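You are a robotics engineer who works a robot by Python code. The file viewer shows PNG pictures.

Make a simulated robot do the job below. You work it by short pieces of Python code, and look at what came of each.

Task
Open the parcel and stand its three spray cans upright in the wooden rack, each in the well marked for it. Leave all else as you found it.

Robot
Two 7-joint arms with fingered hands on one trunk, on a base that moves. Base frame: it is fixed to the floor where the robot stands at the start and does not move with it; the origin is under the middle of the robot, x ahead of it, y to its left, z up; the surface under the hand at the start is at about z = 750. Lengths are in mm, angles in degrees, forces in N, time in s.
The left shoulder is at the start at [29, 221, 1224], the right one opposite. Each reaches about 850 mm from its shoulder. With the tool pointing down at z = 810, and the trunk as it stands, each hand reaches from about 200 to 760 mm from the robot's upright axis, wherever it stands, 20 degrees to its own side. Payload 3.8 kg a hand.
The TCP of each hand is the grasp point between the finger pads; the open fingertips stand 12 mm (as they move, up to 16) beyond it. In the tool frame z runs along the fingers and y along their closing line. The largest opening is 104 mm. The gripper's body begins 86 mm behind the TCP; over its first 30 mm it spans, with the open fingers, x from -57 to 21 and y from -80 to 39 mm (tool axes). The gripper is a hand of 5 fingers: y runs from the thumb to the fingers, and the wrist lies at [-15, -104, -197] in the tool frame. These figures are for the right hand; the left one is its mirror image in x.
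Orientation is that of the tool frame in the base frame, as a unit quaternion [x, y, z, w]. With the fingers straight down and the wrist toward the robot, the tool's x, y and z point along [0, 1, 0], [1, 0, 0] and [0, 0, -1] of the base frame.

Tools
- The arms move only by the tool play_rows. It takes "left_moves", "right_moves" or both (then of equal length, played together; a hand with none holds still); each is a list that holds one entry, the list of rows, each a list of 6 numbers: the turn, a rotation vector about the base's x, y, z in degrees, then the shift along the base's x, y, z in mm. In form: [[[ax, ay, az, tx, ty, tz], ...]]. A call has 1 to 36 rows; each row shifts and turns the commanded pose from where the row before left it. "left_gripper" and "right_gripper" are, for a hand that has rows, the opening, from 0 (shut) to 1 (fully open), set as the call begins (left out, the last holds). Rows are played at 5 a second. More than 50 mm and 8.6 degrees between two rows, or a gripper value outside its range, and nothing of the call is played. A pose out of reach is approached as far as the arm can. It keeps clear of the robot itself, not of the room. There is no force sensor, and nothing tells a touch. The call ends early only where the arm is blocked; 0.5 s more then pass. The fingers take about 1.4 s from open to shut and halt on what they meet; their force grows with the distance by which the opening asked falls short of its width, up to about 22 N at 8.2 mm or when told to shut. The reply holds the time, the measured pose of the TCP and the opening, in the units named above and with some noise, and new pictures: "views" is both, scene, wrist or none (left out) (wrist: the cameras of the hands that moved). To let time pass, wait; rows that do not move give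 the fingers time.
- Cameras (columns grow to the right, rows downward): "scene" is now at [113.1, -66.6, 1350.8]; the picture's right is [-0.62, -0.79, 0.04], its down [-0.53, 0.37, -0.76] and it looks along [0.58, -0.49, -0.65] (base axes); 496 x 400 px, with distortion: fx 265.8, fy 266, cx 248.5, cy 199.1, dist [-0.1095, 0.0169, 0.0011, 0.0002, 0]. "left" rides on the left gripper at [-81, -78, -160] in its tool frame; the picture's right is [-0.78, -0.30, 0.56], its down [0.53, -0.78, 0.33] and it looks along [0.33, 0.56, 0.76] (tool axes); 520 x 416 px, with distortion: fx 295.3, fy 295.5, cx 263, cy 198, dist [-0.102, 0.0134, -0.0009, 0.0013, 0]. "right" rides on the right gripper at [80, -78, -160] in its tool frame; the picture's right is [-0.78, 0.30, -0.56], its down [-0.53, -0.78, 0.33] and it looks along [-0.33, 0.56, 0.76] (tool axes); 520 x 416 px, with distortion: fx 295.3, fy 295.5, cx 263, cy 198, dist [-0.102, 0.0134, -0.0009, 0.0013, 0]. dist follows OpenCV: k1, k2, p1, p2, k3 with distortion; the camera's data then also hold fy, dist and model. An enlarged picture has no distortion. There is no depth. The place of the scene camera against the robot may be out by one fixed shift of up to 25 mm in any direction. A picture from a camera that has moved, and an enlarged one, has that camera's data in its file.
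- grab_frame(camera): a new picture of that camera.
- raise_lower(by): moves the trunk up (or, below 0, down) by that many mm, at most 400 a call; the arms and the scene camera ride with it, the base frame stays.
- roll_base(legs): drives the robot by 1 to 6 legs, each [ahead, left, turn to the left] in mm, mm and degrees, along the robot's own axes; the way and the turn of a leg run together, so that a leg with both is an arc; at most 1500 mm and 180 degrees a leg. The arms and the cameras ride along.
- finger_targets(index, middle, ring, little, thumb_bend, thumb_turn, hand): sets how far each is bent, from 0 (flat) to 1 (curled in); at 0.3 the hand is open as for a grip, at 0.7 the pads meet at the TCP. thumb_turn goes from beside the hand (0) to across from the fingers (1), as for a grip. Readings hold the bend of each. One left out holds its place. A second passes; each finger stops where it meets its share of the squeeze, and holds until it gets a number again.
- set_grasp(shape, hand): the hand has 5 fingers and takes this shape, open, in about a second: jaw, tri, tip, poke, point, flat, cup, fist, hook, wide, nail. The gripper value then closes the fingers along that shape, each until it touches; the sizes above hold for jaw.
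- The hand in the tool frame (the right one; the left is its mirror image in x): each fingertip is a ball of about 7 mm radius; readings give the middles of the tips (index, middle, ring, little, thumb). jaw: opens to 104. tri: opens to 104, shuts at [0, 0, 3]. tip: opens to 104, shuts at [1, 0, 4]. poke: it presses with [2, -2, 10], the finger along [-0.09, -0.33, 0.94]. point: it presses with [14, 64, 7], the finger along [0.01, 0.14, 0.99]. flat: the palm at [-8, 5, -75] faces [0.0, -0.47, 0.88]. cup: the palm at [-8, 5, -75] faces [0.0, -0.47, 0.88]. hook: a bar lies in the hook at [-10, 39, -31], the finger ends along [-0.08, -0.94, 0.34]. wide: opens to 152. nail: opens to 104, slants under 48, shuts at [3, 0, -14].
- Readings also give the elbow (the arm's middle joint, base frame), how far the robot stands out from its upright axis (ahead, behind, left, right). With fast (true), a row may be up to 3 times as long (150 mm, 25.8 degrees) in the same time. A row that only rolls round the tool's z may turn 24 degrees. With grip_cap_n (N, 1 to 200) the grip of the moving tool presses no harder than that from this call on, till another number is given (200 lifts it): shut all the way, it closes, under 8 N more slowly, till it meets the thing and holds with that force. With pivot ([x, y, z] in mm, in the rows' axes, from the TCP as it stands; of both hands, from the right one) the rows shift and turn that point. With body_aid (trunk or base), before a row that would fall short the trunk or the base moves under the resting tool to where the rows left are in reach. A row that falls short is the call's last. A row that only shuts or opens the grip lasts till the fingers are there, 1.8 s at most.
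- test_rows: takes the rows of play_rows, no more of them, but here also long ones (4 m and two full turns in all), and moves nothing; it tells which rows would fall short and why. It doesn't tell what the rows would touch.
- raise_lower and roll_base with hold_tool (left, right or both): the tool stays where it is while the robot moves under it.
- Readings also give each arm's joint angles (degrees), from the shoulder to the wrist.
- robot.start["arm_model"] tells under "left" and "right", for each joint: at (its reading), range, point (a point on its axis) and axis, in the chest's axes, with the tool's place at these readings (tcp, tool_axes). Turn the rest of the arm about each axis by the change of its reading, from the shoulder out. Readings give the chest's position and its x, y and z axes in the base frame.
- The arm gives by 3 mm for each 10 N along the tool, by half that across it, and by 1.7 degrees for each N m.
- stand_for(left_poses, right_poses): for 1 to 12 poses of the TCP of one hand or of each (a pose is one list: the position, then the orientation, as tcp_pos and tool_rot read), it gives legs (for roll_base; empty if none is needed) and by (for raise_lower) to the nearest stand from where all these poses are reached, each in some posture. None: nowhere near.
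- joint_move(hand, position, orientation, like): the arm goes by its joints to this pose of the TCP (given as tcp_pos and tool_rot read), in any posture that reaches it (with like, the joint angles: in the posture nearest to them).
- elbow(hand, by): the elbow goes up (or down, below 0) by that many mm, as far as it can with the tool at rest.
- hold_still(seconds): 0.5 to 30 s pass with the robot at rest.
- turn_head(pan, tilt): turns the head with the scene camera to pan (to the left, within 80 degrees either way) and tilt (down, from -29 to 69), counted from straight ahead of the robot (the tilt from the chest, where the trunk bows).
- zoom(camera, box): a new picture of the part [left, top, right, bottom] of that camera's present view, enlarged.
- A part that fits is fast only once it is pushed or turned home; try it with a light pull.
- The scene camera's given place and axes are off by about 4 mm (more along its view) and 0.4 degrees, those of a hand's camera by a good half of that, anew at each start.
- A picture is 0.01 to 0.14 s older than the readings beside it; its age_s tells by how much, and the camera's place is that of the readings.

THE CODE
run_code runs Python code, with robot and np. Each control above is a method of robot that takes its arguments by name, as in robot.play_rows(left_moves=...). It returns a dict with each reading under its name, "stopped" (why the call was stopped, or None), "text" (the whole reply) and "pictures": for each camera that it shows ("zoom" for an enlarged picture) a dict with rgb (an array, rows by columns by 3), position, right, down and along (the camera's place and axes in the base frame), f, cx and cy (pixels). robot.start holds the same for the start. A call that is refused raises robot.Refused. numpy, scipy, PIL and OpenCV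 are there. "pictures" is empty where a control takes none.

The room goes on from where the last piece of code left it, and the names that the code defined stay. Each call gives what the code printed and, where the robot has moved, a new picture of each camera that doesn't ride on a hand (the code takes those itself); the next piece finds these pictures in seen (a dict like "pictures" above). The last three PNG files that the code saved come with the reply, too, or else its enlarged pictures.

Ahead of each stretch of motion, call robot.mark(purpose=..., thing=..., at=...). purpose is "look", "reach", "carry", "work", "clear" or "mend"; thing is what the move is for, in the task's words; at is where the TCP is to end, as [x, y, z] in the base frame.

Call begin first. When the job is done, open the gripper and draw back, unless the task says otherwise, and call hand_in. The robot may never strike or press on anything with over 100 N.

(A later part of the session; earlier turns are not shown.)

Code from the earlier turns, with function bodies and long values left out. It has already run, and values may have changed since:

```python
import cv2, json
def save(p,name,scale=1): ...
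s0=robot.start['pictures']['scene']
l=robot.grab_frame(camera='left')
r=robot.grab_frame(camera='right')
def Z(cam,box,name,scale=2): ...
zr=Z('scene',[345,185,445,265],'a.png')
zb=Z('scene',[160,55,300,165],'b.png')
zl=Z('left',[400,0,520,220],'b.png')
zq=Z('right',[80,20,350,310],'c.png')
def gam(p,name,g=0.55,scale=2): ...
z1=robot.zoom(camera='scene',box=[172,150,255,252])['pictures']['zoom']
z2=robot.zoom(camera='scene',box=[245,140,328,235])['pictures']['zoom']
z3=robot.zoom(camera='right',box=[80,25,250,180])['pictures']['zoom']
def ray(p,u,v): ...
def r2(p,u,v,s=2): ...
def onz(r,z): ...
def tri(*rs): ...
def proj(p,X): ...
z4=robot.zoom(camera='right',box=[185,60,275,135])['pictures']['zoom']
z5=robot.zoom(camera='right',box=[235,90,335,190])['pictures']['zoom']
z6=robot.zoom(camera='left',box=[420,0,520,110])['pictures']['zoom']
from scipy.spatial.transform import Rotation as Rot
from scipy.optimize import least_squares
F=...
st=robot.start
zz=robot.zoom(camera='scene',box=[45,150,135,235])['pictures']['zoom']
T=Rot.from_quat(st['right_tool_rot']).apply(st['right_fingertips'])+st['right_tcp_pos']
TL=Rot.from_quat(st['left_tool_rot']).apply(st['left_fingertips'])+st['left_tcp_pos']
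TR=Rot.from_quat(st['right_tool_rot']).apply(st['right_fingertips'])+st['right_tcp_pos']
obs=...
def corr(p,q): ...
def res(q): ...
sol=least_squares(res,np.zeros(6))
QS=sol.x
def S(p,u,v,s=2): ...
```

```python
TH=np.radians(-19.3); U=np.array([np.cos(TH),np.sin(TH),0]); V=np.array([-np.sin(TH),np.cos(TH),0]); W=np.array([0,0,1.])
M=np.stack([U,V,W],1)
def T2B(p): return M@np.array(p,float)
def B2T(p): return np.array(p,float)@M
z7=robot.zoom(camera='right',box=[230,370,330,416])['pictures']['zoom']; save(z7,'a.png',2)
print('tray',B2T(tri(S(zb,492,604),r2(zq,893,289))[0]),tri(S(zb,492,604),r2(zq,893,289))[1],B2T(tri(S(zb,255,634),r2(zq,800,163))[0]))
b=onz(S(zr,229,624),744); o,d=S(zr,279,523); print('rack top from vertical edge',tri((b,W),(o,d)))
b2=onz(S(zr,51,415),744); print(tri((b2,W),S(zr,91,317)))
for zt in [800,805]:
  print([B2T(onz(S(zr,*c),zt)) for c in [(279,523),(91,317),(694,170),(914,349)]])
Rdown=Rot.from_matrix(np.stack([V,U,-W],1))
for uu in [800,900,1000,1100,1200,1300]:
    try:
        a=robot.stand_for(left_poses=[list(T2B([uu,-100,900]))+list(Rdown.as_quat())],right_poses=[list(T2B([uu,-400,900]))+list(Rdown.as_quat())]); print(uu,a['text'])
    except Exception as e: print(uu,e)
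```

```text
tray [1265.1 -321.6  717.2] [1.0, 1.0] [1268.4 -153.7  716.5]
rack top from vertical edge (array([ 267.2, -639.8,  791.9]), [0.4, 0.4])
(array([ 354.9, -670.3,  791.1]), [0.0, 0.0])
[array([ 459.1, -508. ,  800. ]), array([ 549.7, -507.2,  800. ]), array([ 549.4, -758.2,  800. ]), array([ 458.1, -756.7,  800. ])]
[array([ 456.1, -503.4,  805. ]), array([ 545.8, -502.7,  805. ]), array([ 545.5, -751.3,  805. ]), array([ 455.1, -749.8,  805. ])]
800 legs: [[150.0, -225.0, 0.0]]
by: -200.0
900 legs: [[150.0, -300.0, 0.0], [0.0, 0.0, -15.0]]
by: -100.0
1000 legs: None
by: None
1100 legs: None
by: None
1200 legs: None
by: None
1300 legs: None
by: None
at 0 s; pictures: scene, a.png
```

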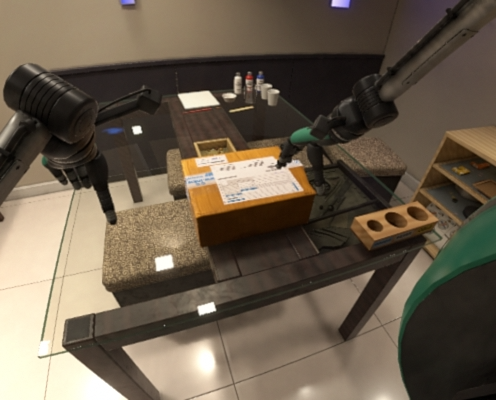

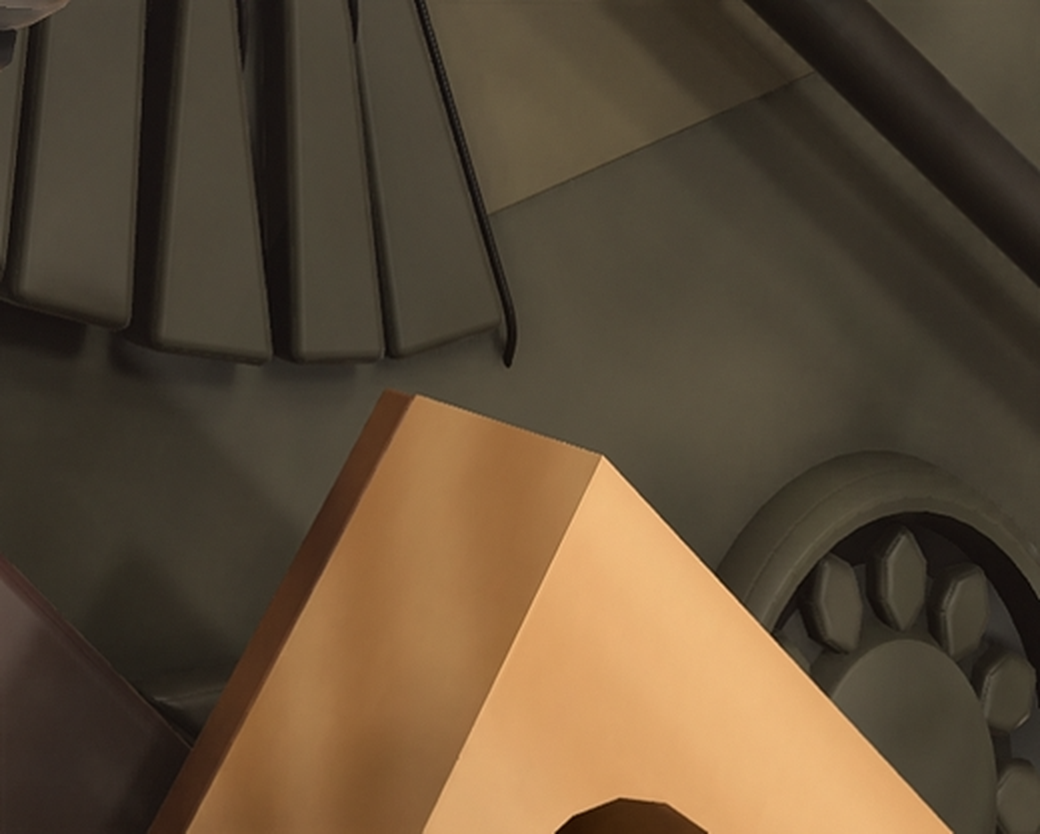

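```python
print('rack far-left top',B2T(tri(S(zr,91,317),r2(z7,602,456))[0]),'bottom',B2T(tri(S(zr,51,415),r2(z7,386,391))[0]))
tgt=T2B([170,-290,0])[:2]-np.array([-2,-0.3]); th=np.radians(-19.2)
c,s_=np.cos(-th/2),np.sin(-th/2); leg=np.array([[c,-s_],[s_,c]])@tgt/(np.sin(th/2)/(th/2))
robot.mark(purpose='reach',thing='parcel',at=[float(x) for x in T2B([701,-378,1038])])
a=robot.roll_base(legs=[[float(leg[0]),float(leg[1]),-19.2]]); print(a['text'])
a=robot.turn_head(pan=0,tilt=46); cur=a
s1=a['pictures']['scene']
l1=robot.grab_frame(camera='left')['pictures']['left']; r1=robot.grab_frame(camera='right')['pictures']['right']
save(s1,'a.png',2); save(l1,'b.png',2); save(r1,'c.png',2)
```

```text
rack far-left top [ 552.2 -511.9  797.2] bottom [ 550.2 -509.3  752.9]
t: 2.7
left_tcp_pos: [538.4, -589.9, 1038.9]
left_tool_rot: [0.815, 0.579, 0.0, -0.001]
left_opening: 103.5
left_shape: jaw
left_bend: [0.3, 0.3, 0.3, 0.3, 0.3, 0.97]
left_fingertips: [[-5.8, 58.0, 3.1], [10.8, 58.3, 3.9], [28.7, 60.5, -0.1], [43.0, 57.1, -19.0], [-0.3, -59.0, 2.0]]
left_joint angles: [64.1, -0.8, -54.2, 86.4, 18.5, -100.5, 55.5]
left_elbow: [404.6, -243.6, 1096.2]
right_tcp_pos: [309.5, -898.2, 993.7]
right_tool_rot: [0.816, 0.578, 0.001, -0.001]
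right_opening: 103.7
right_shape: jaw
right_bend: [0.3, 0.3, 0.3, 0.3, 0.3, 0.97]
right_fingertips: [[6.1, 58.3, 3.9], [-11.1, 59.3, 3.6], [-28.2, 58.8, 0.3], [-43.3, 56.7, -19.8], [0.9, -59.1, 1.6]]
right_joint angles: [-11.2, 146.8, -33.1, 116.6, 61.4, 9.8, 74.1]
right_elbow: [40.7, -741.2, 1444.6]
trunk travel left (down, up): [-298.0, 158.0]
robot x, y, heading: [68.0, -330.0, -19.4]
stands out: [607.0, 391.0, 362.0, 517.0]
chest position: [56.6, -328.4, 1227.1]
chest axes: [[0.9413, -0.3307, -0.068], [0.3315, 0.9434, 0.0012], [0.0638, -0.0237, 0.9977]]
head pan, tilt: [-38.2, 37.4]
at 4 s; pictures: scene, a.png, b.png, c.png
```

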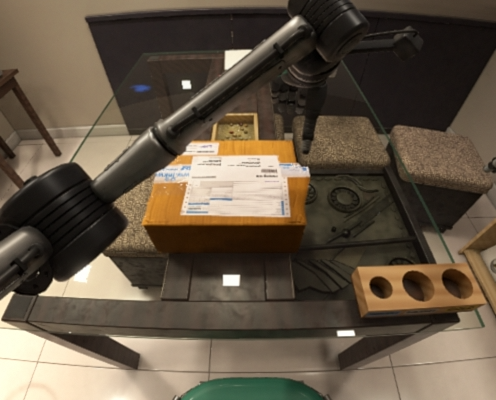

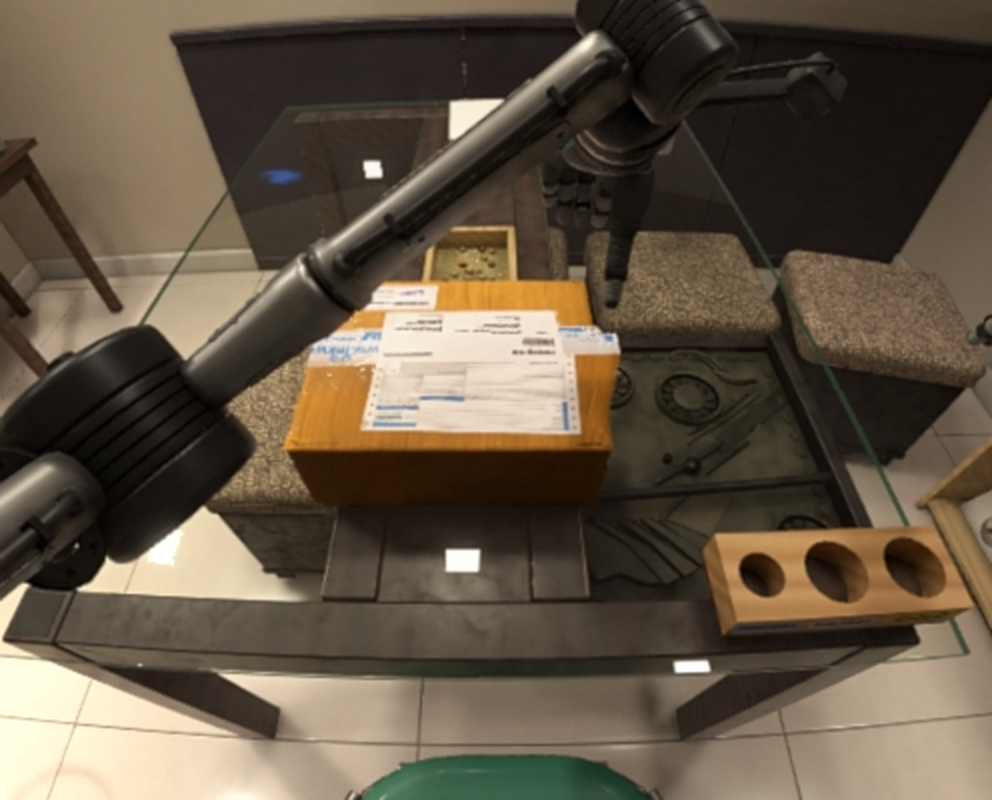

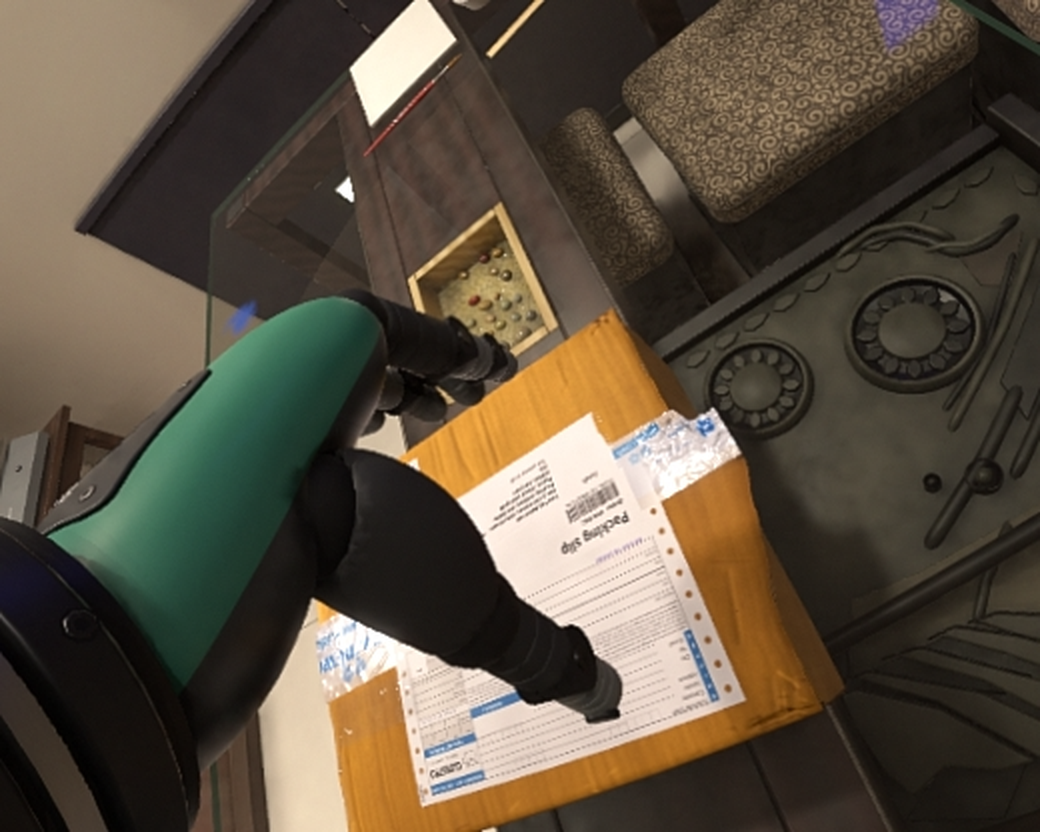

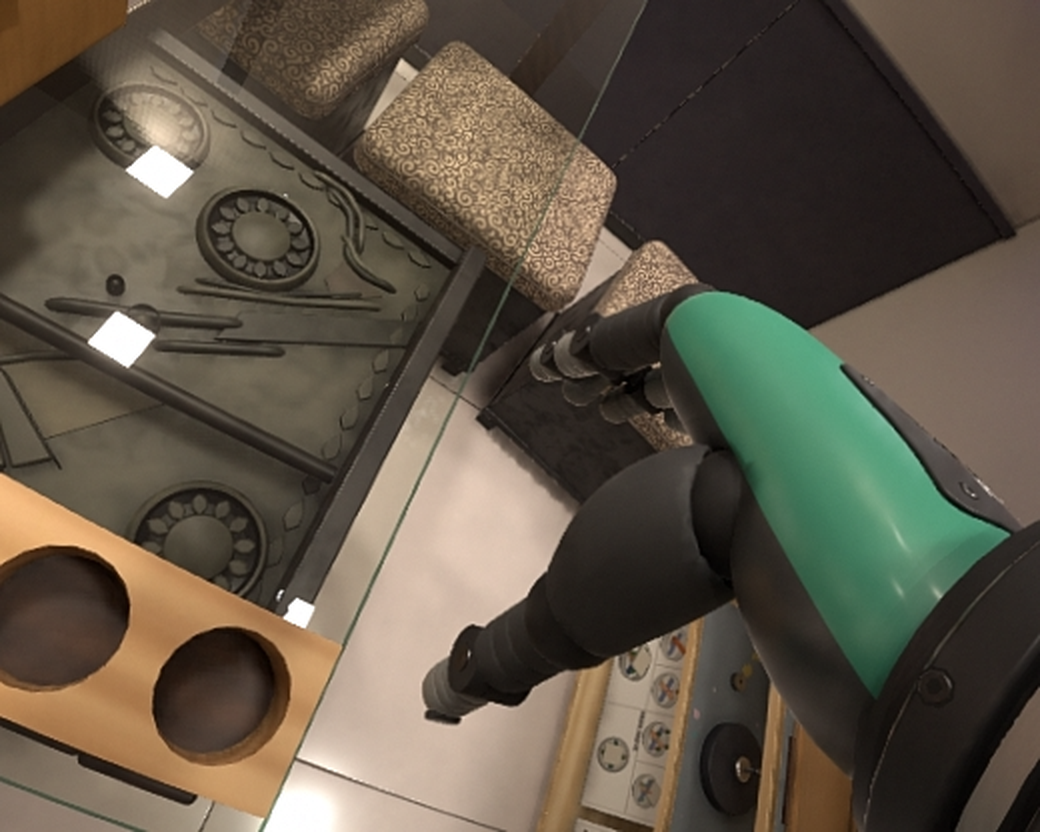

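```python
y1=robot.zoom(camera='left',box=[300,175,400,275])['pictures']['zoom']; gam(y1,'a.png',1.2)
y2=robot.zoom(camera='scene',box=[250,135,333,235])['pictures']['zoom']; gam(y2,'b.png',1.0)
y3=robot.zoom(camera='left',box=[270,140,440,390])['pictures']['zoom']; gam(y3,'c.png',0.9)
yr=robot.zoom(camera='scene',box=[345,250,495,330])['pictures']['zoom']
yr2=robot.zoom(camera='right',box=[0,230,185,416])['pictures']['zoom']
```

```text
at 4 s; pictures: a.png, b.png, c.png
```

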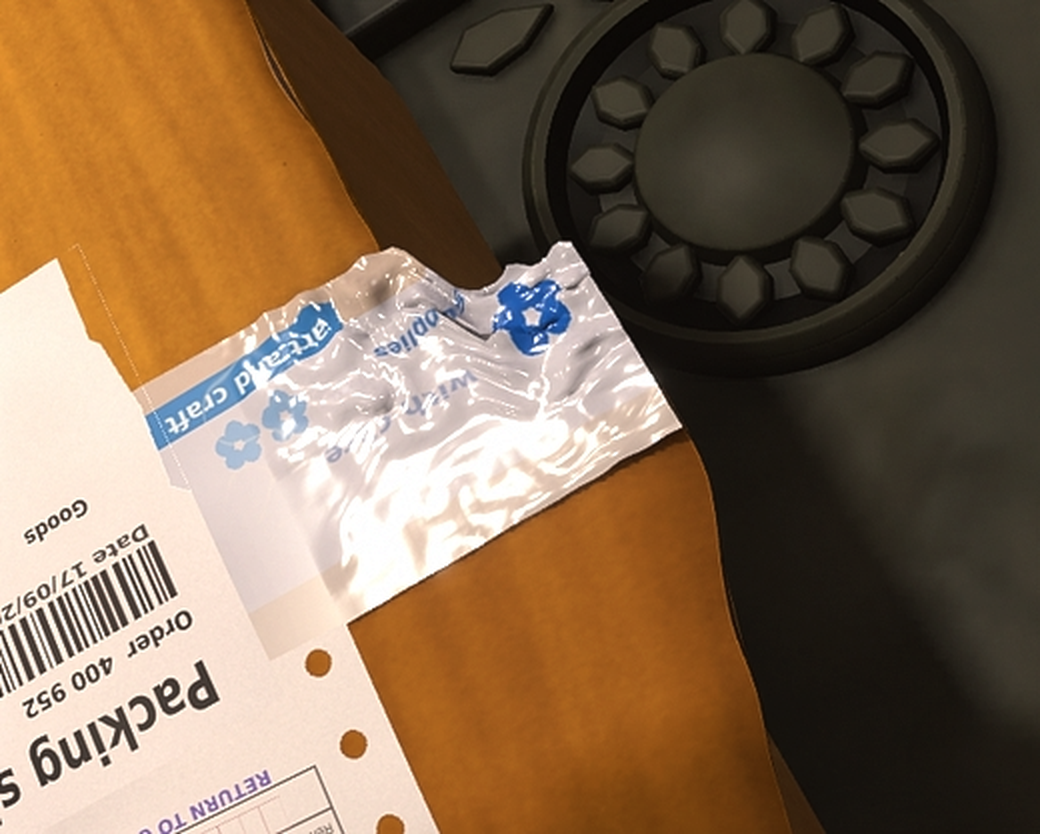

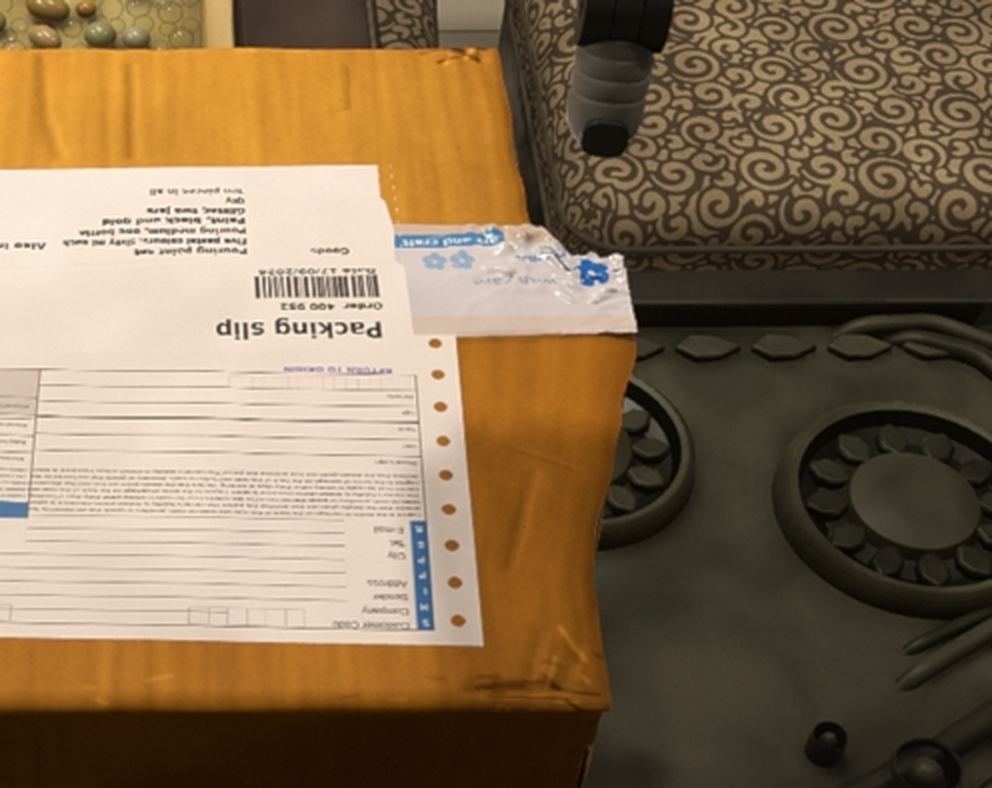

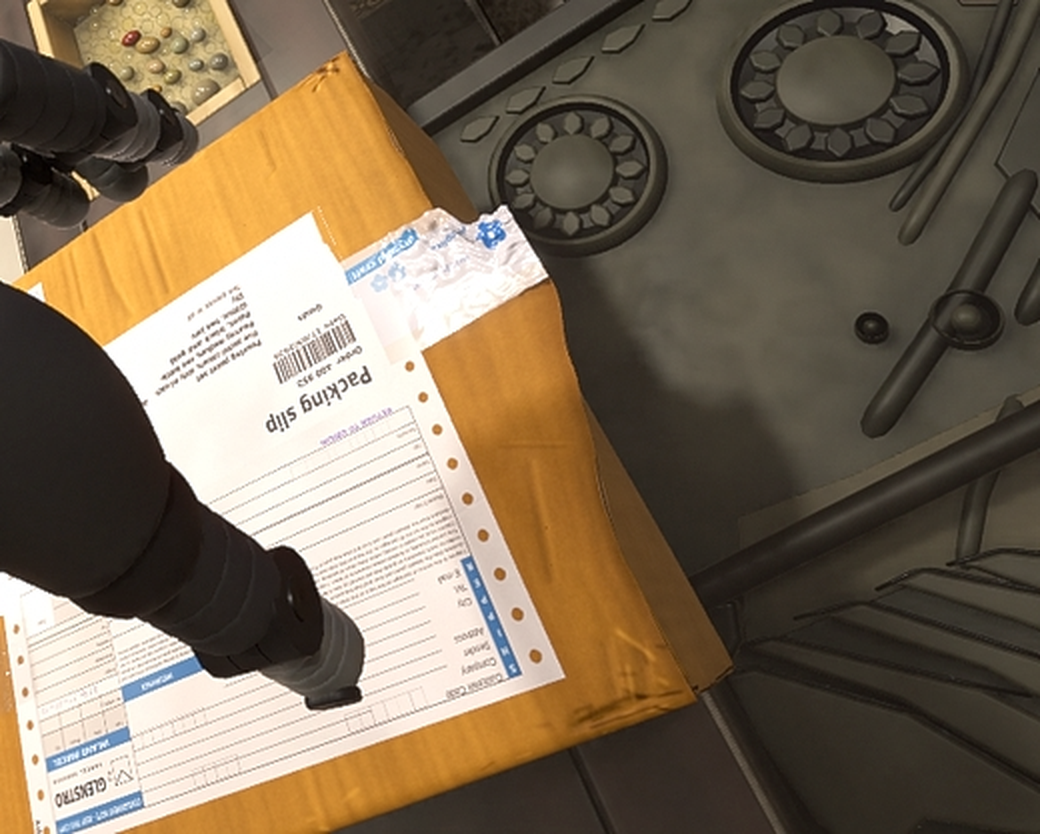

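```python
# refit the scene camera: shift fixed in the robot, small turn fixed in the camera
def head_R(p): return np.stack([p['right'],p['down'],p['along']],1)
def corr2(p,q,hd):
    p=dict(p); Rh=Rot.from_euler('z',hd,degrees=True)
    Rc=head_R(p)@Rot.from_rotvec(np.radians(q[3:6])).as_matrix()
    p['position']=p['position']+Rh.apply(q[:3])+head_R(p)@q[6:9]
    p['right'],p['down'],p['along']=Rc.T
    return p
G={'tabNR':[(y2,637,332,-19.4),(z2,626,216,0),(y1,682,426,None)],
'tabFR':[(y2,623,255,-19.4),(z2,592,170,0),(y1,569,242,None)],
'flower':[(y2,594,273,-19.4),(z2,576,183,0),(y1,532,315,None)],
'noteNR':[(y2,483,645,-19.4),(z2,635,421,0),(y3,565,678,None),(zq,710,703,None)],
'slipFR':[(y2,377,165,-19.4),(z2,380,140,0),(y1,57,259,None)],
'hole1':[(y2,458,621,-19.4),(z2,609,409,0),(y3,535,656,None)],
'hole9':[(y2,435,343,-19.4),(z2,491,244,0),(y1,318,662,None)],
'nrt':[(y2,611,708,-19.4),(z2,738,447,0),(y3,696,692,None)],
'frt':[(y2,498,49,-19.4),(z2,420,58,0),(y3,345,51,None)],
'nrb':[(z2,668,685,0),(y3,734,668,None)],
'rackFL':[(zr,91,317,0),(z7,602,456,None),(s1,715,533,-19.4)],
'rackFR':[(zr,694,170,0),(r1,342,645,None),(s1,935,527,-19.4)],
'rackNR':[(zr,914,349,0),(r1,268,817,None),(s1,973,607,-19.4)],
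}
TL1=Rot.from_quat(cur['left_tool_rot']).apply(cur['left_fingertips'])+cur['left_tcp_pos']
obs2=[(p,u,v,X,0) for p,u,v,X in obs]+[(y2,607,108,TL1[4],-19.4)]
def rr(a,q): return r2(a[0] if a[3] is None else corr2(a[0],q,a[3]),a[1],a[2])
def res(q):
    out=[]
    for p,u,v,X,hd in obs2:
        o,d=r2(corr2(p,q,hd),u,v); out+=list(np.cross(X-o,d))
    for k,v in G.items():
        rs=[rr(a,q) for a in v]; x,_=tri(*rs)
        for o,d in rs: out+=list(np.cross(x-o,d))
    return out+list(q[3:6]*2)+list(q[:3]*0.03)+list(q[6:]*0.25)
sol=least_squares(res,np.zeros(9),loss='soft_l1'); Q2=sol.x; print(np.round(Q2,2).tolist())
for k,v in G.items():
    x,e=tri(*[rr(a,Q2) for a in v]); print(k,B2T(x),e)
print('near flap edge',[B2T(onz(r2(y1,*c),867)) for c in [(690,440),(710,490),(722,570),(745,670),(772,750)]])
print('far flap edge',[B2T(onz(r2(y1,*c),868)) for c in [(248,0),(310,122),(378,248),(400,250),(450,288),(490,290),(510,265)]])
print('tape near edge',[B2T(onz(r2(y1,*c),869)) for c in [(270,660),(350,622),(682,426)]])
save(yr,'a.png',2); save(yr2,'b.png',2)
```

```text
[2.62, 3.34, -22.3, -0.25, -0.51, 0.34, 1.46, -6.62, 11.59]
tabNR [ 746.6 -426.   869.3] [0.4, 0.1, 0.4]
tabFR [ 777.4 -426.2  871.4] [0.1, 0.7, 0.8]
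flower [ 770.9 -416.4  870.7] [0.5, 0.3, 0.7]
noteNR [ 631.7 -366.9  869.5] [2.1, 2.5, 0.3, 4.8]
slipFR [ 821.8 -354.6  870.5] [0.5, 0.8, 0.9]
hole1 [ 639.1 -362.7  871.3] [0.6, 0.5, 1.1]
hole9 [ 741.1 -365.8  871.3] [0.4, 0.6, 0.9]
nrt [ 615.7 -400.7  864.3] [0.5, 0.5, 1.0]
frt [ 886.7 -400.4  865.6] [0.3, 1.2, 1.4]
nrb [ 616.3 -397.4  749.8] [0.3, 0.3]
rackFL [ 551.6 -509.9  800.9] [1.1, 1.2, 1.3]
rackFR [ 552.1 -767.2  797.4] [1.4, 1.0, 0.5]
rackNR [ 461.4 -768.   795.7] [1.0, 2.3, 1.4]
near flap edge [array([ 745.4, -425.4,  867. ]), array([ 737.9, -424.2,  867. ]), array([ 727.5, -420.2,  867. ]), array([ 714.5, -416.2,  867. ]), array([ 704. , -414.1,  867. ])]
far flap edge [array([ 846. , -401.4,  868. ]), array([ 820.1, -400.7,  868. ]), array([ 795. , -400.6,  868. ]), array([ 792.7, -403.4,  868. ]), array([ 783.1, -407.2,  868. ]), array([ 779.5, -412.1,  868. ]), array([ 781.3, -416.4,  868. ])]
tape near edge [array([ 746.4, -358.1,  869. ]), array([ 745.6, -371.5,  869. ]), array([ 746.9, -425.6,  869. ])]
at 4 s; pictures: a.png, b.png
```

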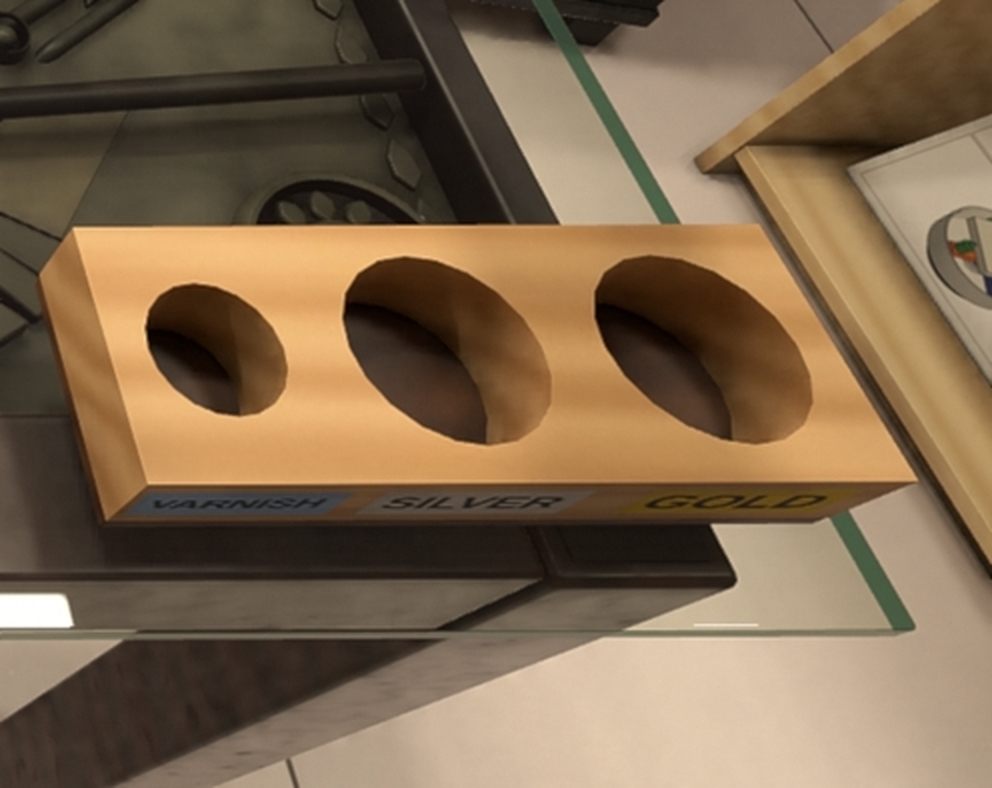

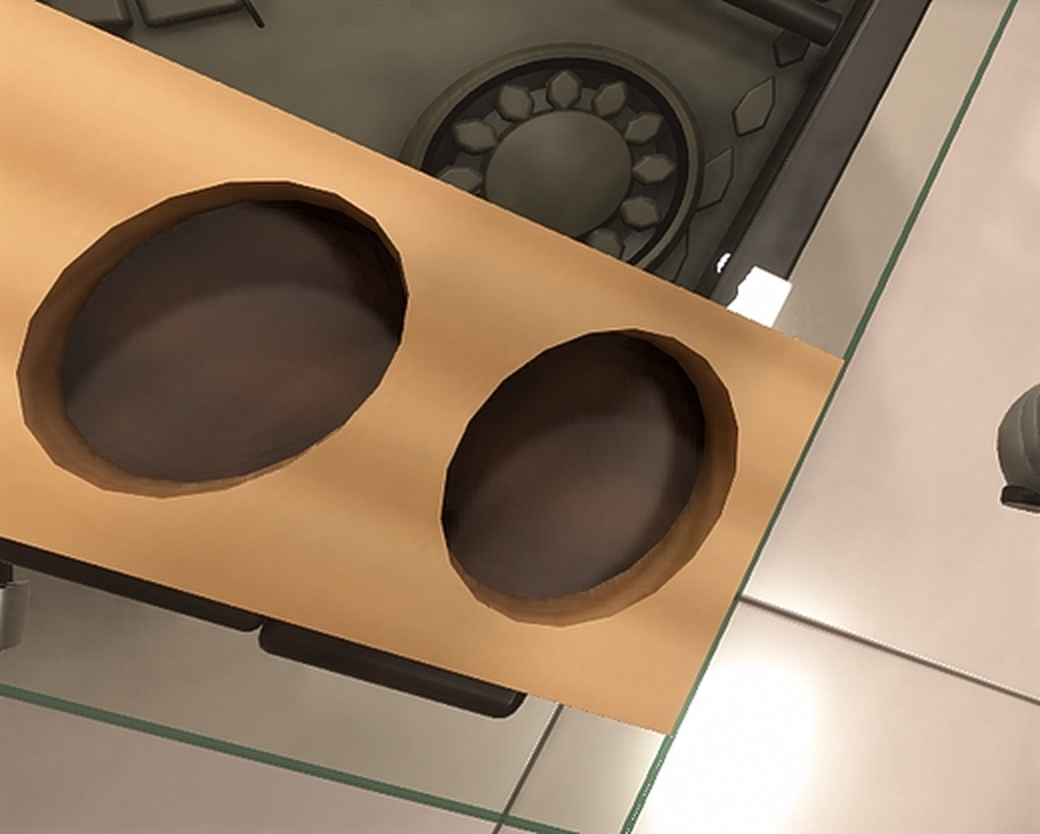

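```python
AM=robot.start['arm_model']
def fk(h,q,chest=None,allp=False):
    m=AM[h]; R=np.eye(3); t=np.zeros(3); pts=[]
    for i in range(7):
        a=np.array(m['axis'][i]); a=a/np.linalg.norm(a); p=np.array(m['point'][i])
        pts.append(R@p+t)
        Ri=Rot.from_rotvec(a*np.radians(q[i]-m['at'][i])).as_matrix()
        t=R@(p-Ri@p)+t; R=R@Ri
    P=R@np.array(m['tcp'])+t; Rt=R@np.array(m['tool_axes']).T
    cp,cR=chest if chest is not None else getchest()
    if allp: return cR@P+cp,cR@Rt,np.array(pts)@cR.T+cp
    return cR@P+cp,cR@Rt
def getchest(): return np.array(cur['chest position']),np.array(cur['chest axes']).T
def ik(h,P,Rm,q0,chest=None,w=0.02,margin=4):
    rg=np.array(AM[h]['range']); lo,hi=rg[:,0]+margin,rg[:,1]-margin
    q0=np.clip(np.array(q0,float),lo+1e-3,hi-1e-3)
    def f(q):
        p,R=fk(h,q,chest)
        return np.r_[p-P,np.degrees(Rot.from_matrix(R@Rm.T).as_rotvec())*3,(q-q0)*w]
    s=least_squares(f,q0,bounds=(lo,hi),max_nfev=60)
    return s.x,np.linalg.norm(s.fun[:3]),np.linalg.norm(s.fun[3:6])/3
for h in ['left','right']:
    p,R,pts=fk(h,cur[h+'_joint angles'],allp=True); print(p,cur[h+'_tcp_pos'],pts@M, (pts[5:]-p)@R)
def pose(h): return np.array(cur[h+'_tcp_pos'],float),Rot.from_quat(cur[h+'_tool_rot']).as_matrix()
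# orientation from flange-axis yaw (left of u), pitch (down), roll (0 palm down, + toward thumb up), in base frame
FA=np.array([0,0.602,0.799]); FA/=np.linalg.norm(FA)
def ori(yaw,pitch,roll,h='right'):
    # reference: flange axis along +u, tool x along +v (palm down)
    x=np.array([1.,0,0]); n=np.cross(FA,x)   # tool coords of 'up'
    R0=np.stack([FA,x,n],0)   # tool->(u,v,w)
    sg=1 if h=='right' else -1
    R=Rot.from_euler('ZYX',[yaw,pitch,sg*roll],degrees=True).as_matrix()@R0
    return M@R
print(M.T@ori(0,53,0), M.T@ori(0,0,90))
TIP=np.array([14,64,0.])
q=cur['right_joint angles']
for ypr,tip in [((60,5,20),(765,-415,850)),((50,10,45),(765,-415,850)),((45,5,30),(810,-385,950)),((30,10,30),(887,-370,975)),((15,15,20),(950,-370,945)),((10,20,20),(980,-370,905)),((70,10,20),(730,-412,850)),((80,10,20),(616,-385,975)),((85,10,20),(520,-385,900))]:
    R=ori(*ypr); P=T2B(tip)-R@TIP
    q,e1,e2=ik('right',P,R,q); p,R_,pts=fk('right',q,allp=True)
    print(ypr,tip,q,round(e1,1),round(e2,1),'elbow',B2T(pts[3]),'wrist',B2T(pts[5]),'cam',B2T(P+R@np.array([80,-78,-160])),'fdir',B2T(R@np.array([0,.14,.99]))*100)
```

```text
[ 537.6 -588.8 1039.3] [538.3, -588.1, 1039.4] [[ 200.9 -138.9 1223.9]
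 [ 201.   -69.8 1223.9]
 [ 277.   -71.2 1180.4]
 [ 462.7  -98.1 1094.1]
 [ 522.9 -182.1 1129.1]
 [ 597.4 -362.9 1236.3]
 [ 630.5 -362.9 1192.5]] [[  15.  -104.4 -197.2]
 [  15.   -71.4 -153.3]]
[ 308.6 -897.2  994.6] [308.4, -896.1, 995.8] [[ 200.7 -443.  1224. ]
 [ 200.6 -512.  1224. ]
 [ 219.7 -560.1 1294.7]
 [ 286.1 -685.5 1444.8]
 [ 359.7 -723.3 1373.8]
 [ 483.5 -759.8 1191.9]
 [ 516.5 -759.8 1148. ]] [[ -15.  -104.4 -197.2]
 [ -15.   -71.4 -153.3]]
[[ 0.  1.  0.]
 [ 1. -0. -0.]
 [ 0.  0. -1.]] [[ 0.   0.6  0.8]
 [ 0.  -0.8  0.6]
 [ 1.   0.  -0. ]]
(60, 5, 20) (765, -415, 850) [ 49.2  33.1 -75.8  38.4   3.1  58.7  70.7] 0.1 0.0 elbow [ 390.7 -647.5 1046. ] wrist [ 653.8 -651.1  847.9] cam [ 600.3 -564.5  875. ] fdir [ 27.3  80.3 -52.9]
(50, 10, 45) (765, -415, 850) [ 44.2  45.8 -76.3  66.2  14.8  34.2  86.1] 0.0 0.0 elbow [ 351.  -701.3 1057.5] wrist [ 604.7 -620.5  863.7] cam [ 588.8 -533.5  921.1] fdir [ 25.4  83.4 -48.9]
(45, 5, 30) (810, -385, 950) [ 46.5  46.3 -67.2  76.6  12.9  21.7  75.5] 0.0 0.0 elbow [ 359.  -704.3 1068.8] wrist [ 638.1 -581.3  944.4] cam [ 614.4 -487.6  986.7] fdir [ 41.9  76.2 -49.4]
(30, 10, 30) (887, -370, 975) [ 47.6  36.5 -58.3  76.5  10.7  -2.9  74.9] 0.0 0.0 elbow [ 384.4 -665.5 1054.2] wrist [ 670.6 -514.9  992.2] cam [ 675.  -416.5 1029.9] fdir [ 56.2  60.4 -56.5]
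(15, 15, 20) (950, -370, 945) [ 48.6  20.6 -50.6  62.1  -6.9 -16.5  74.1] 0.0 0.0 elbow [ 412.1 -593.5 1037.4] wrist [ 707.9 -457.5  988. ] cam [ 735.1 -357.3 1006.4] fdir [ 66.   34.8 -66.6]
(10, 20, 20) (980, -370, 905) [ 53.6  10.5 -49.9  43.9  -9.3 -16.1  74.9] 0.0 0.0 elbow [ 435.3 -543.3 1050.4] wrist [ 735.8 -435.2  970.2] cam [ 773.1 -337.6  984. ] fdir [ 62.8  27.9 -72.7]
(70, 10, 20) (730, -412, 850) [ 47.3  35.1 -66.   41.8 -18.   63.8  80.6] 0.0 0.0 elbow [ 384.2 -658.1 1047.6] wrist [ 661.8 -663.1  870.5] cam [ 594.8 -585.1  893.4] fdir [ 11.2  79.2 -60. ]
(80, 10, 20) (616, -385, 975) [ 45.5  64.  -66.8  92.4 -18.2  51.1  92.3] 0.0 0.0 elbow [ 310.6 -762.6 1117.7] wrist [ 592.5 -644.1  995.5] cam [ 512.9 -578.9 1018.4] fdir [ -2.7  80.  -60. ]
(85, 10, 20) (520, -385, 900) [ 33.4  66.9 -69.1  96.  -15.4  52.8  76.9] 0.0 0.0 elbow [ 278.5 -769.9 1107.5] wrist [ 519.2 -645.2  920.5] cam [ 434.2 -587.2  943.4] fdir [ -9.7  79.4 -60. ]
at 4 s; pictures: none, as the robot has not moved
```

```python
from scipy.spatial.transform import Slerp
from scipy.interpolate import PchipInterpolator
def upd(a):
    global cur
    cur=a
    if a.get('stopped'): print('STOPPED',a['stopped'])
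    return a
def dense(h,wps,n=400,start=None):
    """smooth path through waypoints [(P,R)] from the present pose; returns positions, rotations"""
    P0,R0=start if start is not None else pose(h)
    Ps=np.array([P0]+[w[0] for w in wps]); Rs=Rot.from_matrix(np.array([R0]+[w[1] for w in wps]))
    d=[max(np.linalg.norm(Ps[i+1]-Ps[i])/50,np.degrees((Rs[i+1]*Rs[i].inv()).magnitude())/8.6,1e-3) for i in range(len(Ps)-1)]
    s=np.r_[0,np.cumsum(d)]; t=np.linspace(0,s[-1],n); t[-1]=s[-1]
    P=PchipInterpolator(s,Ps)(t) if len(Ps)>2 else Ps[0]+np.outer(t/s[-1],Ps[1]-Ps[0])
    return P,Slerp(s,Rs)(t)
def mkrows(h,wps,vmax=40,wmax=7,n=None,start=None,ease=True):
    P,R=dense(h,wps,start=start)
    c=np.r_[0,np.cumsum(np.maximum(np.linalg.norm(np.diff(P,axis=0),axis=1)/vmax,np.degrees((R[1:]*R[:-1].inv()).magnitude())/wmax)+1e-9)]
    if n is None: n=int(np.ceil(c[-1]))+(1 if ease else 0)
    w=np.ones(n)
    if ease and n>2: w[0]=w[-1]=0.5
    cs=np.r_[0,np.cumsum(w)]/w.sum()*c[-1]; cs[-1]=c[-1]
    Pi=np.stack([np.interp(cs,c,P[:,k]) for k in range(3)],1); Ri=Slerp(c,R)(np.clip(cs,0,c[-1]))
    return np.c_[np.degrees((Ri[1:]*Ri[:-1].inv()).as_rotvec()),np.diff(Pi,axis=0)].tolist()
def plan(left=None,right=None,**k):
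    rows={h:mkrows(h,w,**k) for h,w in (('left',left),('right',right)) if w}
    n=max(len(r) for r in rows.values())
    k2={a:b for a,b in k.items() if a!='n'}
    return {h+'_moves':[mkrows(h,w,n=n,**k2)] for h,w in (('left',left),('right',right)) if w}
def show(h):
    P,R=pose(h); print(h,'tcp',B2T(P),'open',cur[h+'_opening'],'q',cur[h+'_joint angles'],'elbow',B2T(cur[h+'_elbow']),'bend',cur[h+'_bend'])
    print('  tips',(np.array(cur[h+'_fingertips'])@R.T+P)@M)
def tp(tip,ypr,h='right',off=None):
    R=ori(*ypr,h=h); off=TIPS[h] if off is None else np.array(off,float)
    return (T2B(tip)-R@off,R)
TIPS={'right':np.array([14,64,0.]),'left':np.array([-14,64,0.])}
Lpark=tp((690,40,985),(-45,25,20),'left',off=(0,0,0))
Rpre=tp((768,-462,848),(55,12,40))
mid=tp((735,-560,900),(35,25,28))
pl=plan(left=[Lpark],right=[mid,Rpre]); print(len(pl['left_moves'][0]))
print(robot.test_rows(**pl)['text'])
```

```text
12
right hand would fall short: row 8, 9, 10, 11, 12 (row 8: joint 1 at its end (1 is at the shoulder); short by 3.0 mm and 1.0 degrees; another posture of the arm reaches the last pose; with body_aid the robot looks for a place from which the rows are in reach)
left fingertips at the last pose, as now bent (base frame): [[695.0, -233.0, 1009.0], [709.0, -225.0, 1003.0], [723.0, -215.0, 1002.0], [733.0, -195.0, 1012.0], [628.0, -152.0, 958.0]]
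right fingertips at the last pose, as now bent (base frame): [[571.0, -694.0, 838.0], [578.0, -706.0, 827.0], [583.0, -720.0, 819.0], [580.0, -744.0, 820.0], [470.0, -699.0, 779.0]]
at 4 s; pictures: scene
```

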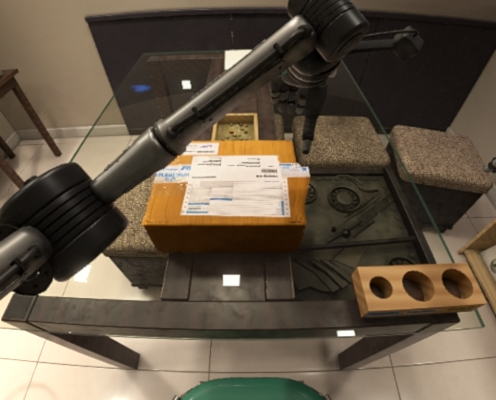

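```python
mid=tp((755,-510,900),(52,15,38))
ql,e1,e2=ik('right',*mid,[45,45,-70,66,10,34,80]); print(ql,e1,e2)
q0=np.array(cur['right_joint angles'])
for t in np.linspace(0,1,8):
    p,R,pts=fk('right',q0+(ql-q0)*t,allp=True); print(B2T(p),B2T(pts[3]),B2T(pts[5]),B2T(p+R@np.array([80,-78,-160])))
pl=plan(left=[Lpark]); print(robot.test_rows(**pl)['text'])
```

```text
[ 51.2  60.3 -78.7  71.2   2.7  39.8  96.9] 0.0022298372918132052 0.0022331910584452437
[ 587.7 -744.8  994.6] [ 286.1 -685.5 1444.8] [ 483.5 -759.8 1191.9] [ 509.9 -664.8 1154.7]
[ 599.  -783.7 1005.1] [ 243.9 -733.8 1411.4] [ 465.3 -815.3 1181.6] [ 501.2 -718.3 1160.8]
[ 604.  -805.1  992.9] [ 214.5 -770.8 1361.8] [ 450.5 -854.6 1147.9] [ 489.9 -756.8 1143.6]
[ 612.7 -801.6  963.2] [ 202.7 -794.9 1302.4] [ 448.6 -872.5 1097.7] [ 485.6 -774.5 1108.8]
[ 630.3 -769.6  926.1] [ 210.4 -804.9 1240.7] [ 464.9 -866.8 1041.1] [ 494.  -768.5 1065.8]
[ 655.9 -710.4  892.4] [ 236.8 -800.6 1184.4] [ 499.8 -837.6  989.7] [ 515.8 -739.6 1025. ]
[ 684.2 -629.7  870.2] [ 278.4 -782.4 1140.2] [ 549.3 -787.7  953.1] [ 547.4 -691.   995.1]
[ 708.2 -536.7  862.7] [ 329.4 -751.3 1113. ] [ 606.5 -721.3  937.7] [ 583.2 -628.3  981.4]
every row is in reach
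left fingertips at the last pose, as now bent (base frame): [[695.0, -233.0, 1009.0], [709.0, -225.0, 1003.0], [723.0, -215.0, 1002.0], [733.0, -195.0, 1012.0], [628.0, -152.0, 958.0]]
at 4 s; pictures: scene
```

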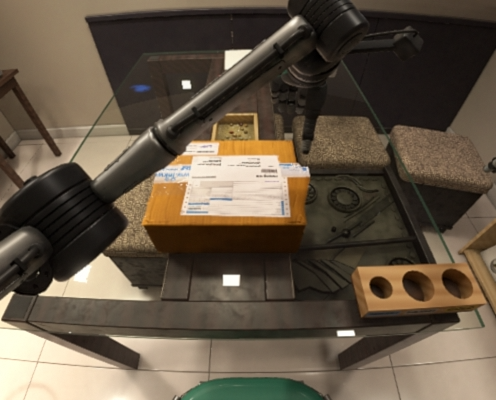

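```python
def mark(purpose,thing,P): robot.mark(purpose=purpose,thing=thing,at=[round(float(x),1) for x in P])
def grab(c): return robot.grab_frame(camera=c)['pictures'][c]
def zoom(c,box): return robot.zoom(camera=c,box=[float(b) for b in box])['pictures']['zoom']
def quat(R): return [float(x) for x in Rot.from_matrix(R).as_quat()]
mark('clear','parcel',Lpark[0]); upd(robot.play_rows(**pl))
mark('reach','parcel far flap',mid[0])
upd(robot.set_grasp(shape='point',hand='right'))
upd(robot.joint_move(hand='right',position=[float(x) for x in mid[0]],orientation=quat(mid[1]),like=[float(x) for x in ql]))
show('left');show('right'); print(cur['right_fingertips'])
r2_=grab('right'); l2=grab('left'); save(r2_,'a.png',2); save(l2,'b.png',2); s2=grab('scene'); save(s2,'c.png',2)
```

```text
left tcp [688.4  40.4 985.7] open 103.4 q [9.6, 59.9, -0.6, 93.2, 110.6, -51.6, -37.6] elbow [ 245.   183.  1080.1] bend [0.3, 0.3, 0.3, 0.3, 0.3, 0.97]
  tips [[ 732.4   10.4 1009.5]
 [ 742.2   22.6 1003.8]
 [ 753.2   37.4 1002.6]
 [ 754.7   59.  1012.7]
 [ 641.2   63.7  959. ]]
right tcp [ 708.1 -535.2  862.8] open 0.0 q [51.0, 60.3, -78.3, 71.3, 2.3, 39.8, 97.3] elbow [ 329.  -749.6 1113.4] bend [0.29, 1.0, 1.0, 1.0, 0.99, 0.87]
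  tips [[ 754.  -509.4  899.8]
 [ 701.8 -585.5  891.9]
 [ 706.1 -600.3  884.9]
 [ 711.9 -610.   880.1]
 [ 722.4 -535.5  904.7]]
[[13.8, 62.9, -0.4], [-9.9, -6.4, -57.2], [-25.3, -10.1, -63.1], [-37.2, -10.1, -66.5], [17.3, 31.0, -26.4]]
at 12 s; pictures: scene, a.png, b.png, c.png
```

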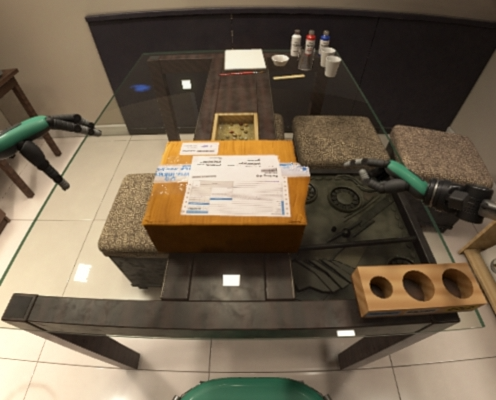

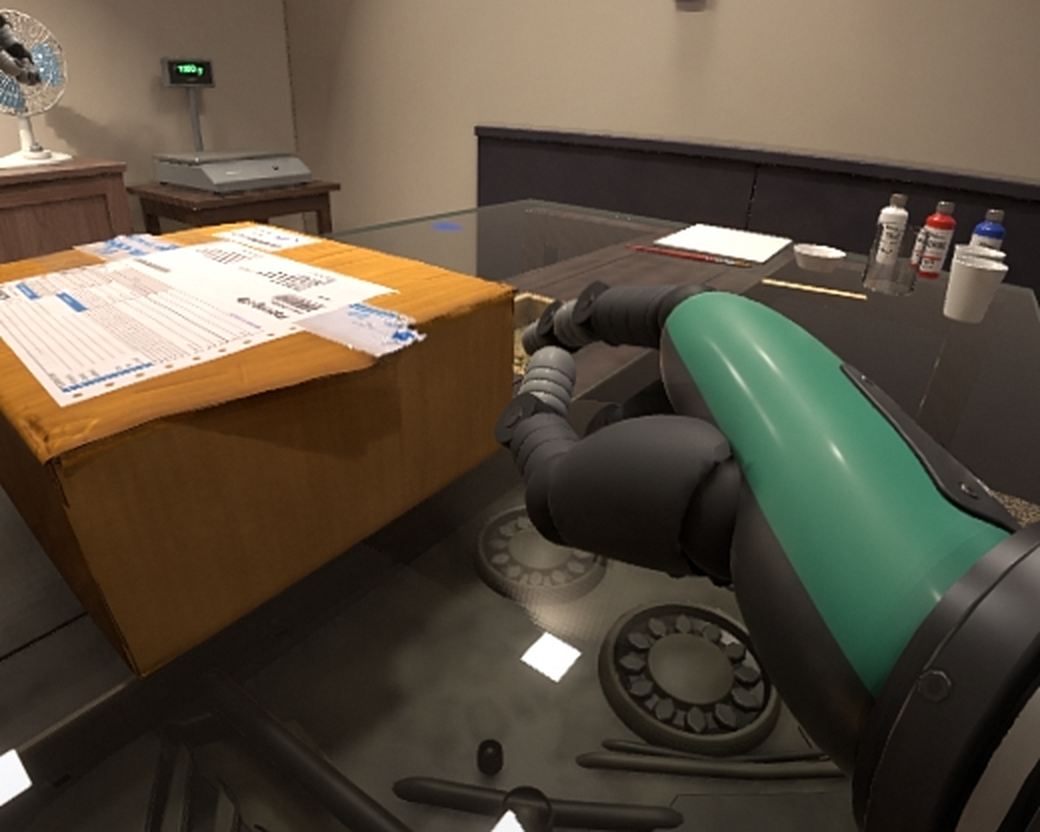

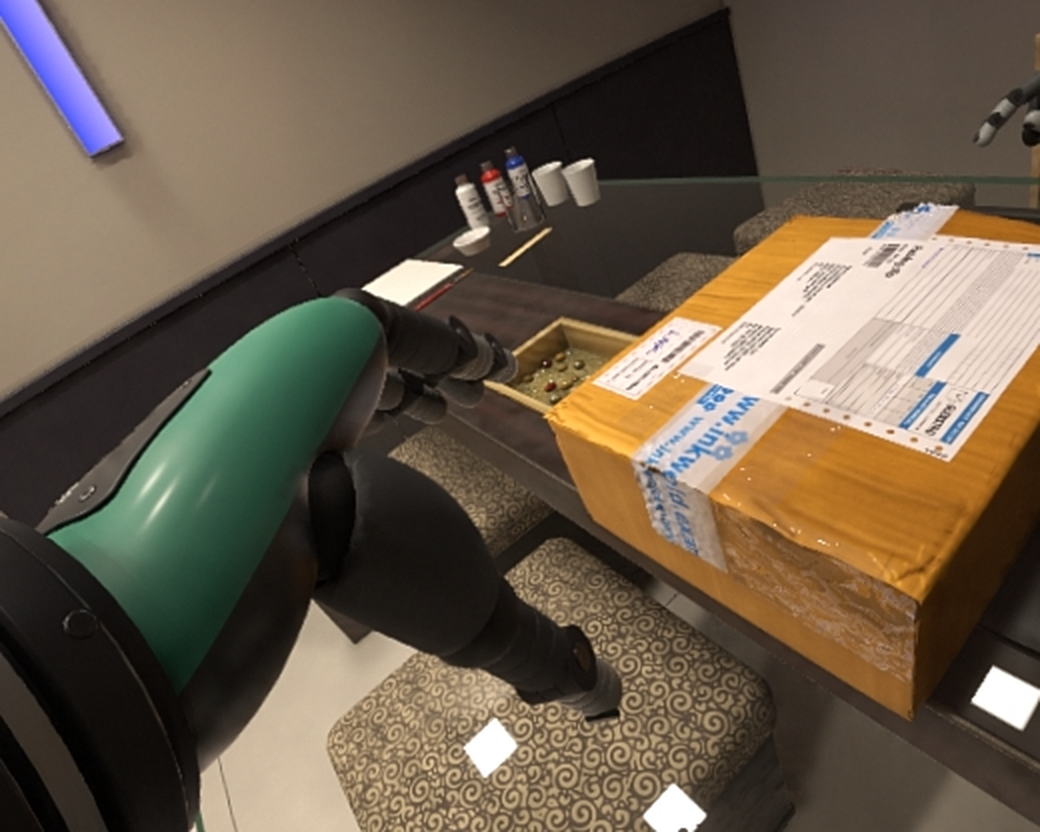

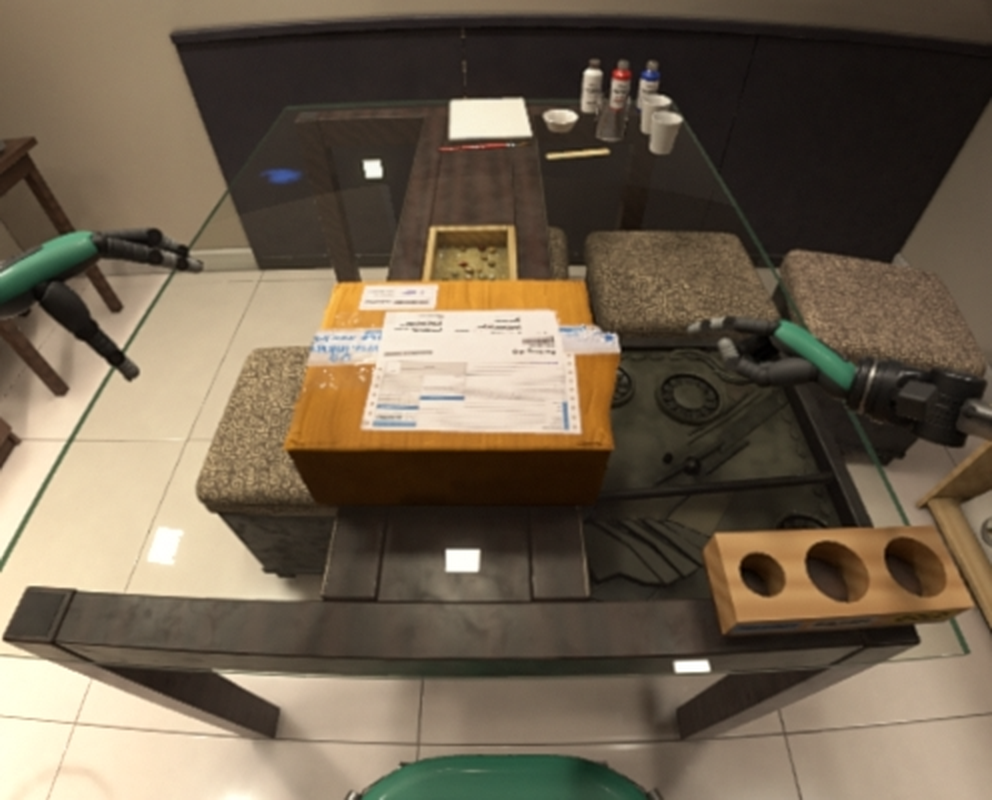

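```python
x1=zoom('right',[130,130,230,210]); gam(x1,'a.png',0.8)
x2=zoom('scene',[335,140,425,215]); gam(x2,'b.png',0.6)
x3=zoom('right',[230,130,380,300]); gam(x3,'c.png',0.6)
```

```text
at 12 s; pictures: a.png, b.png, c.png
```

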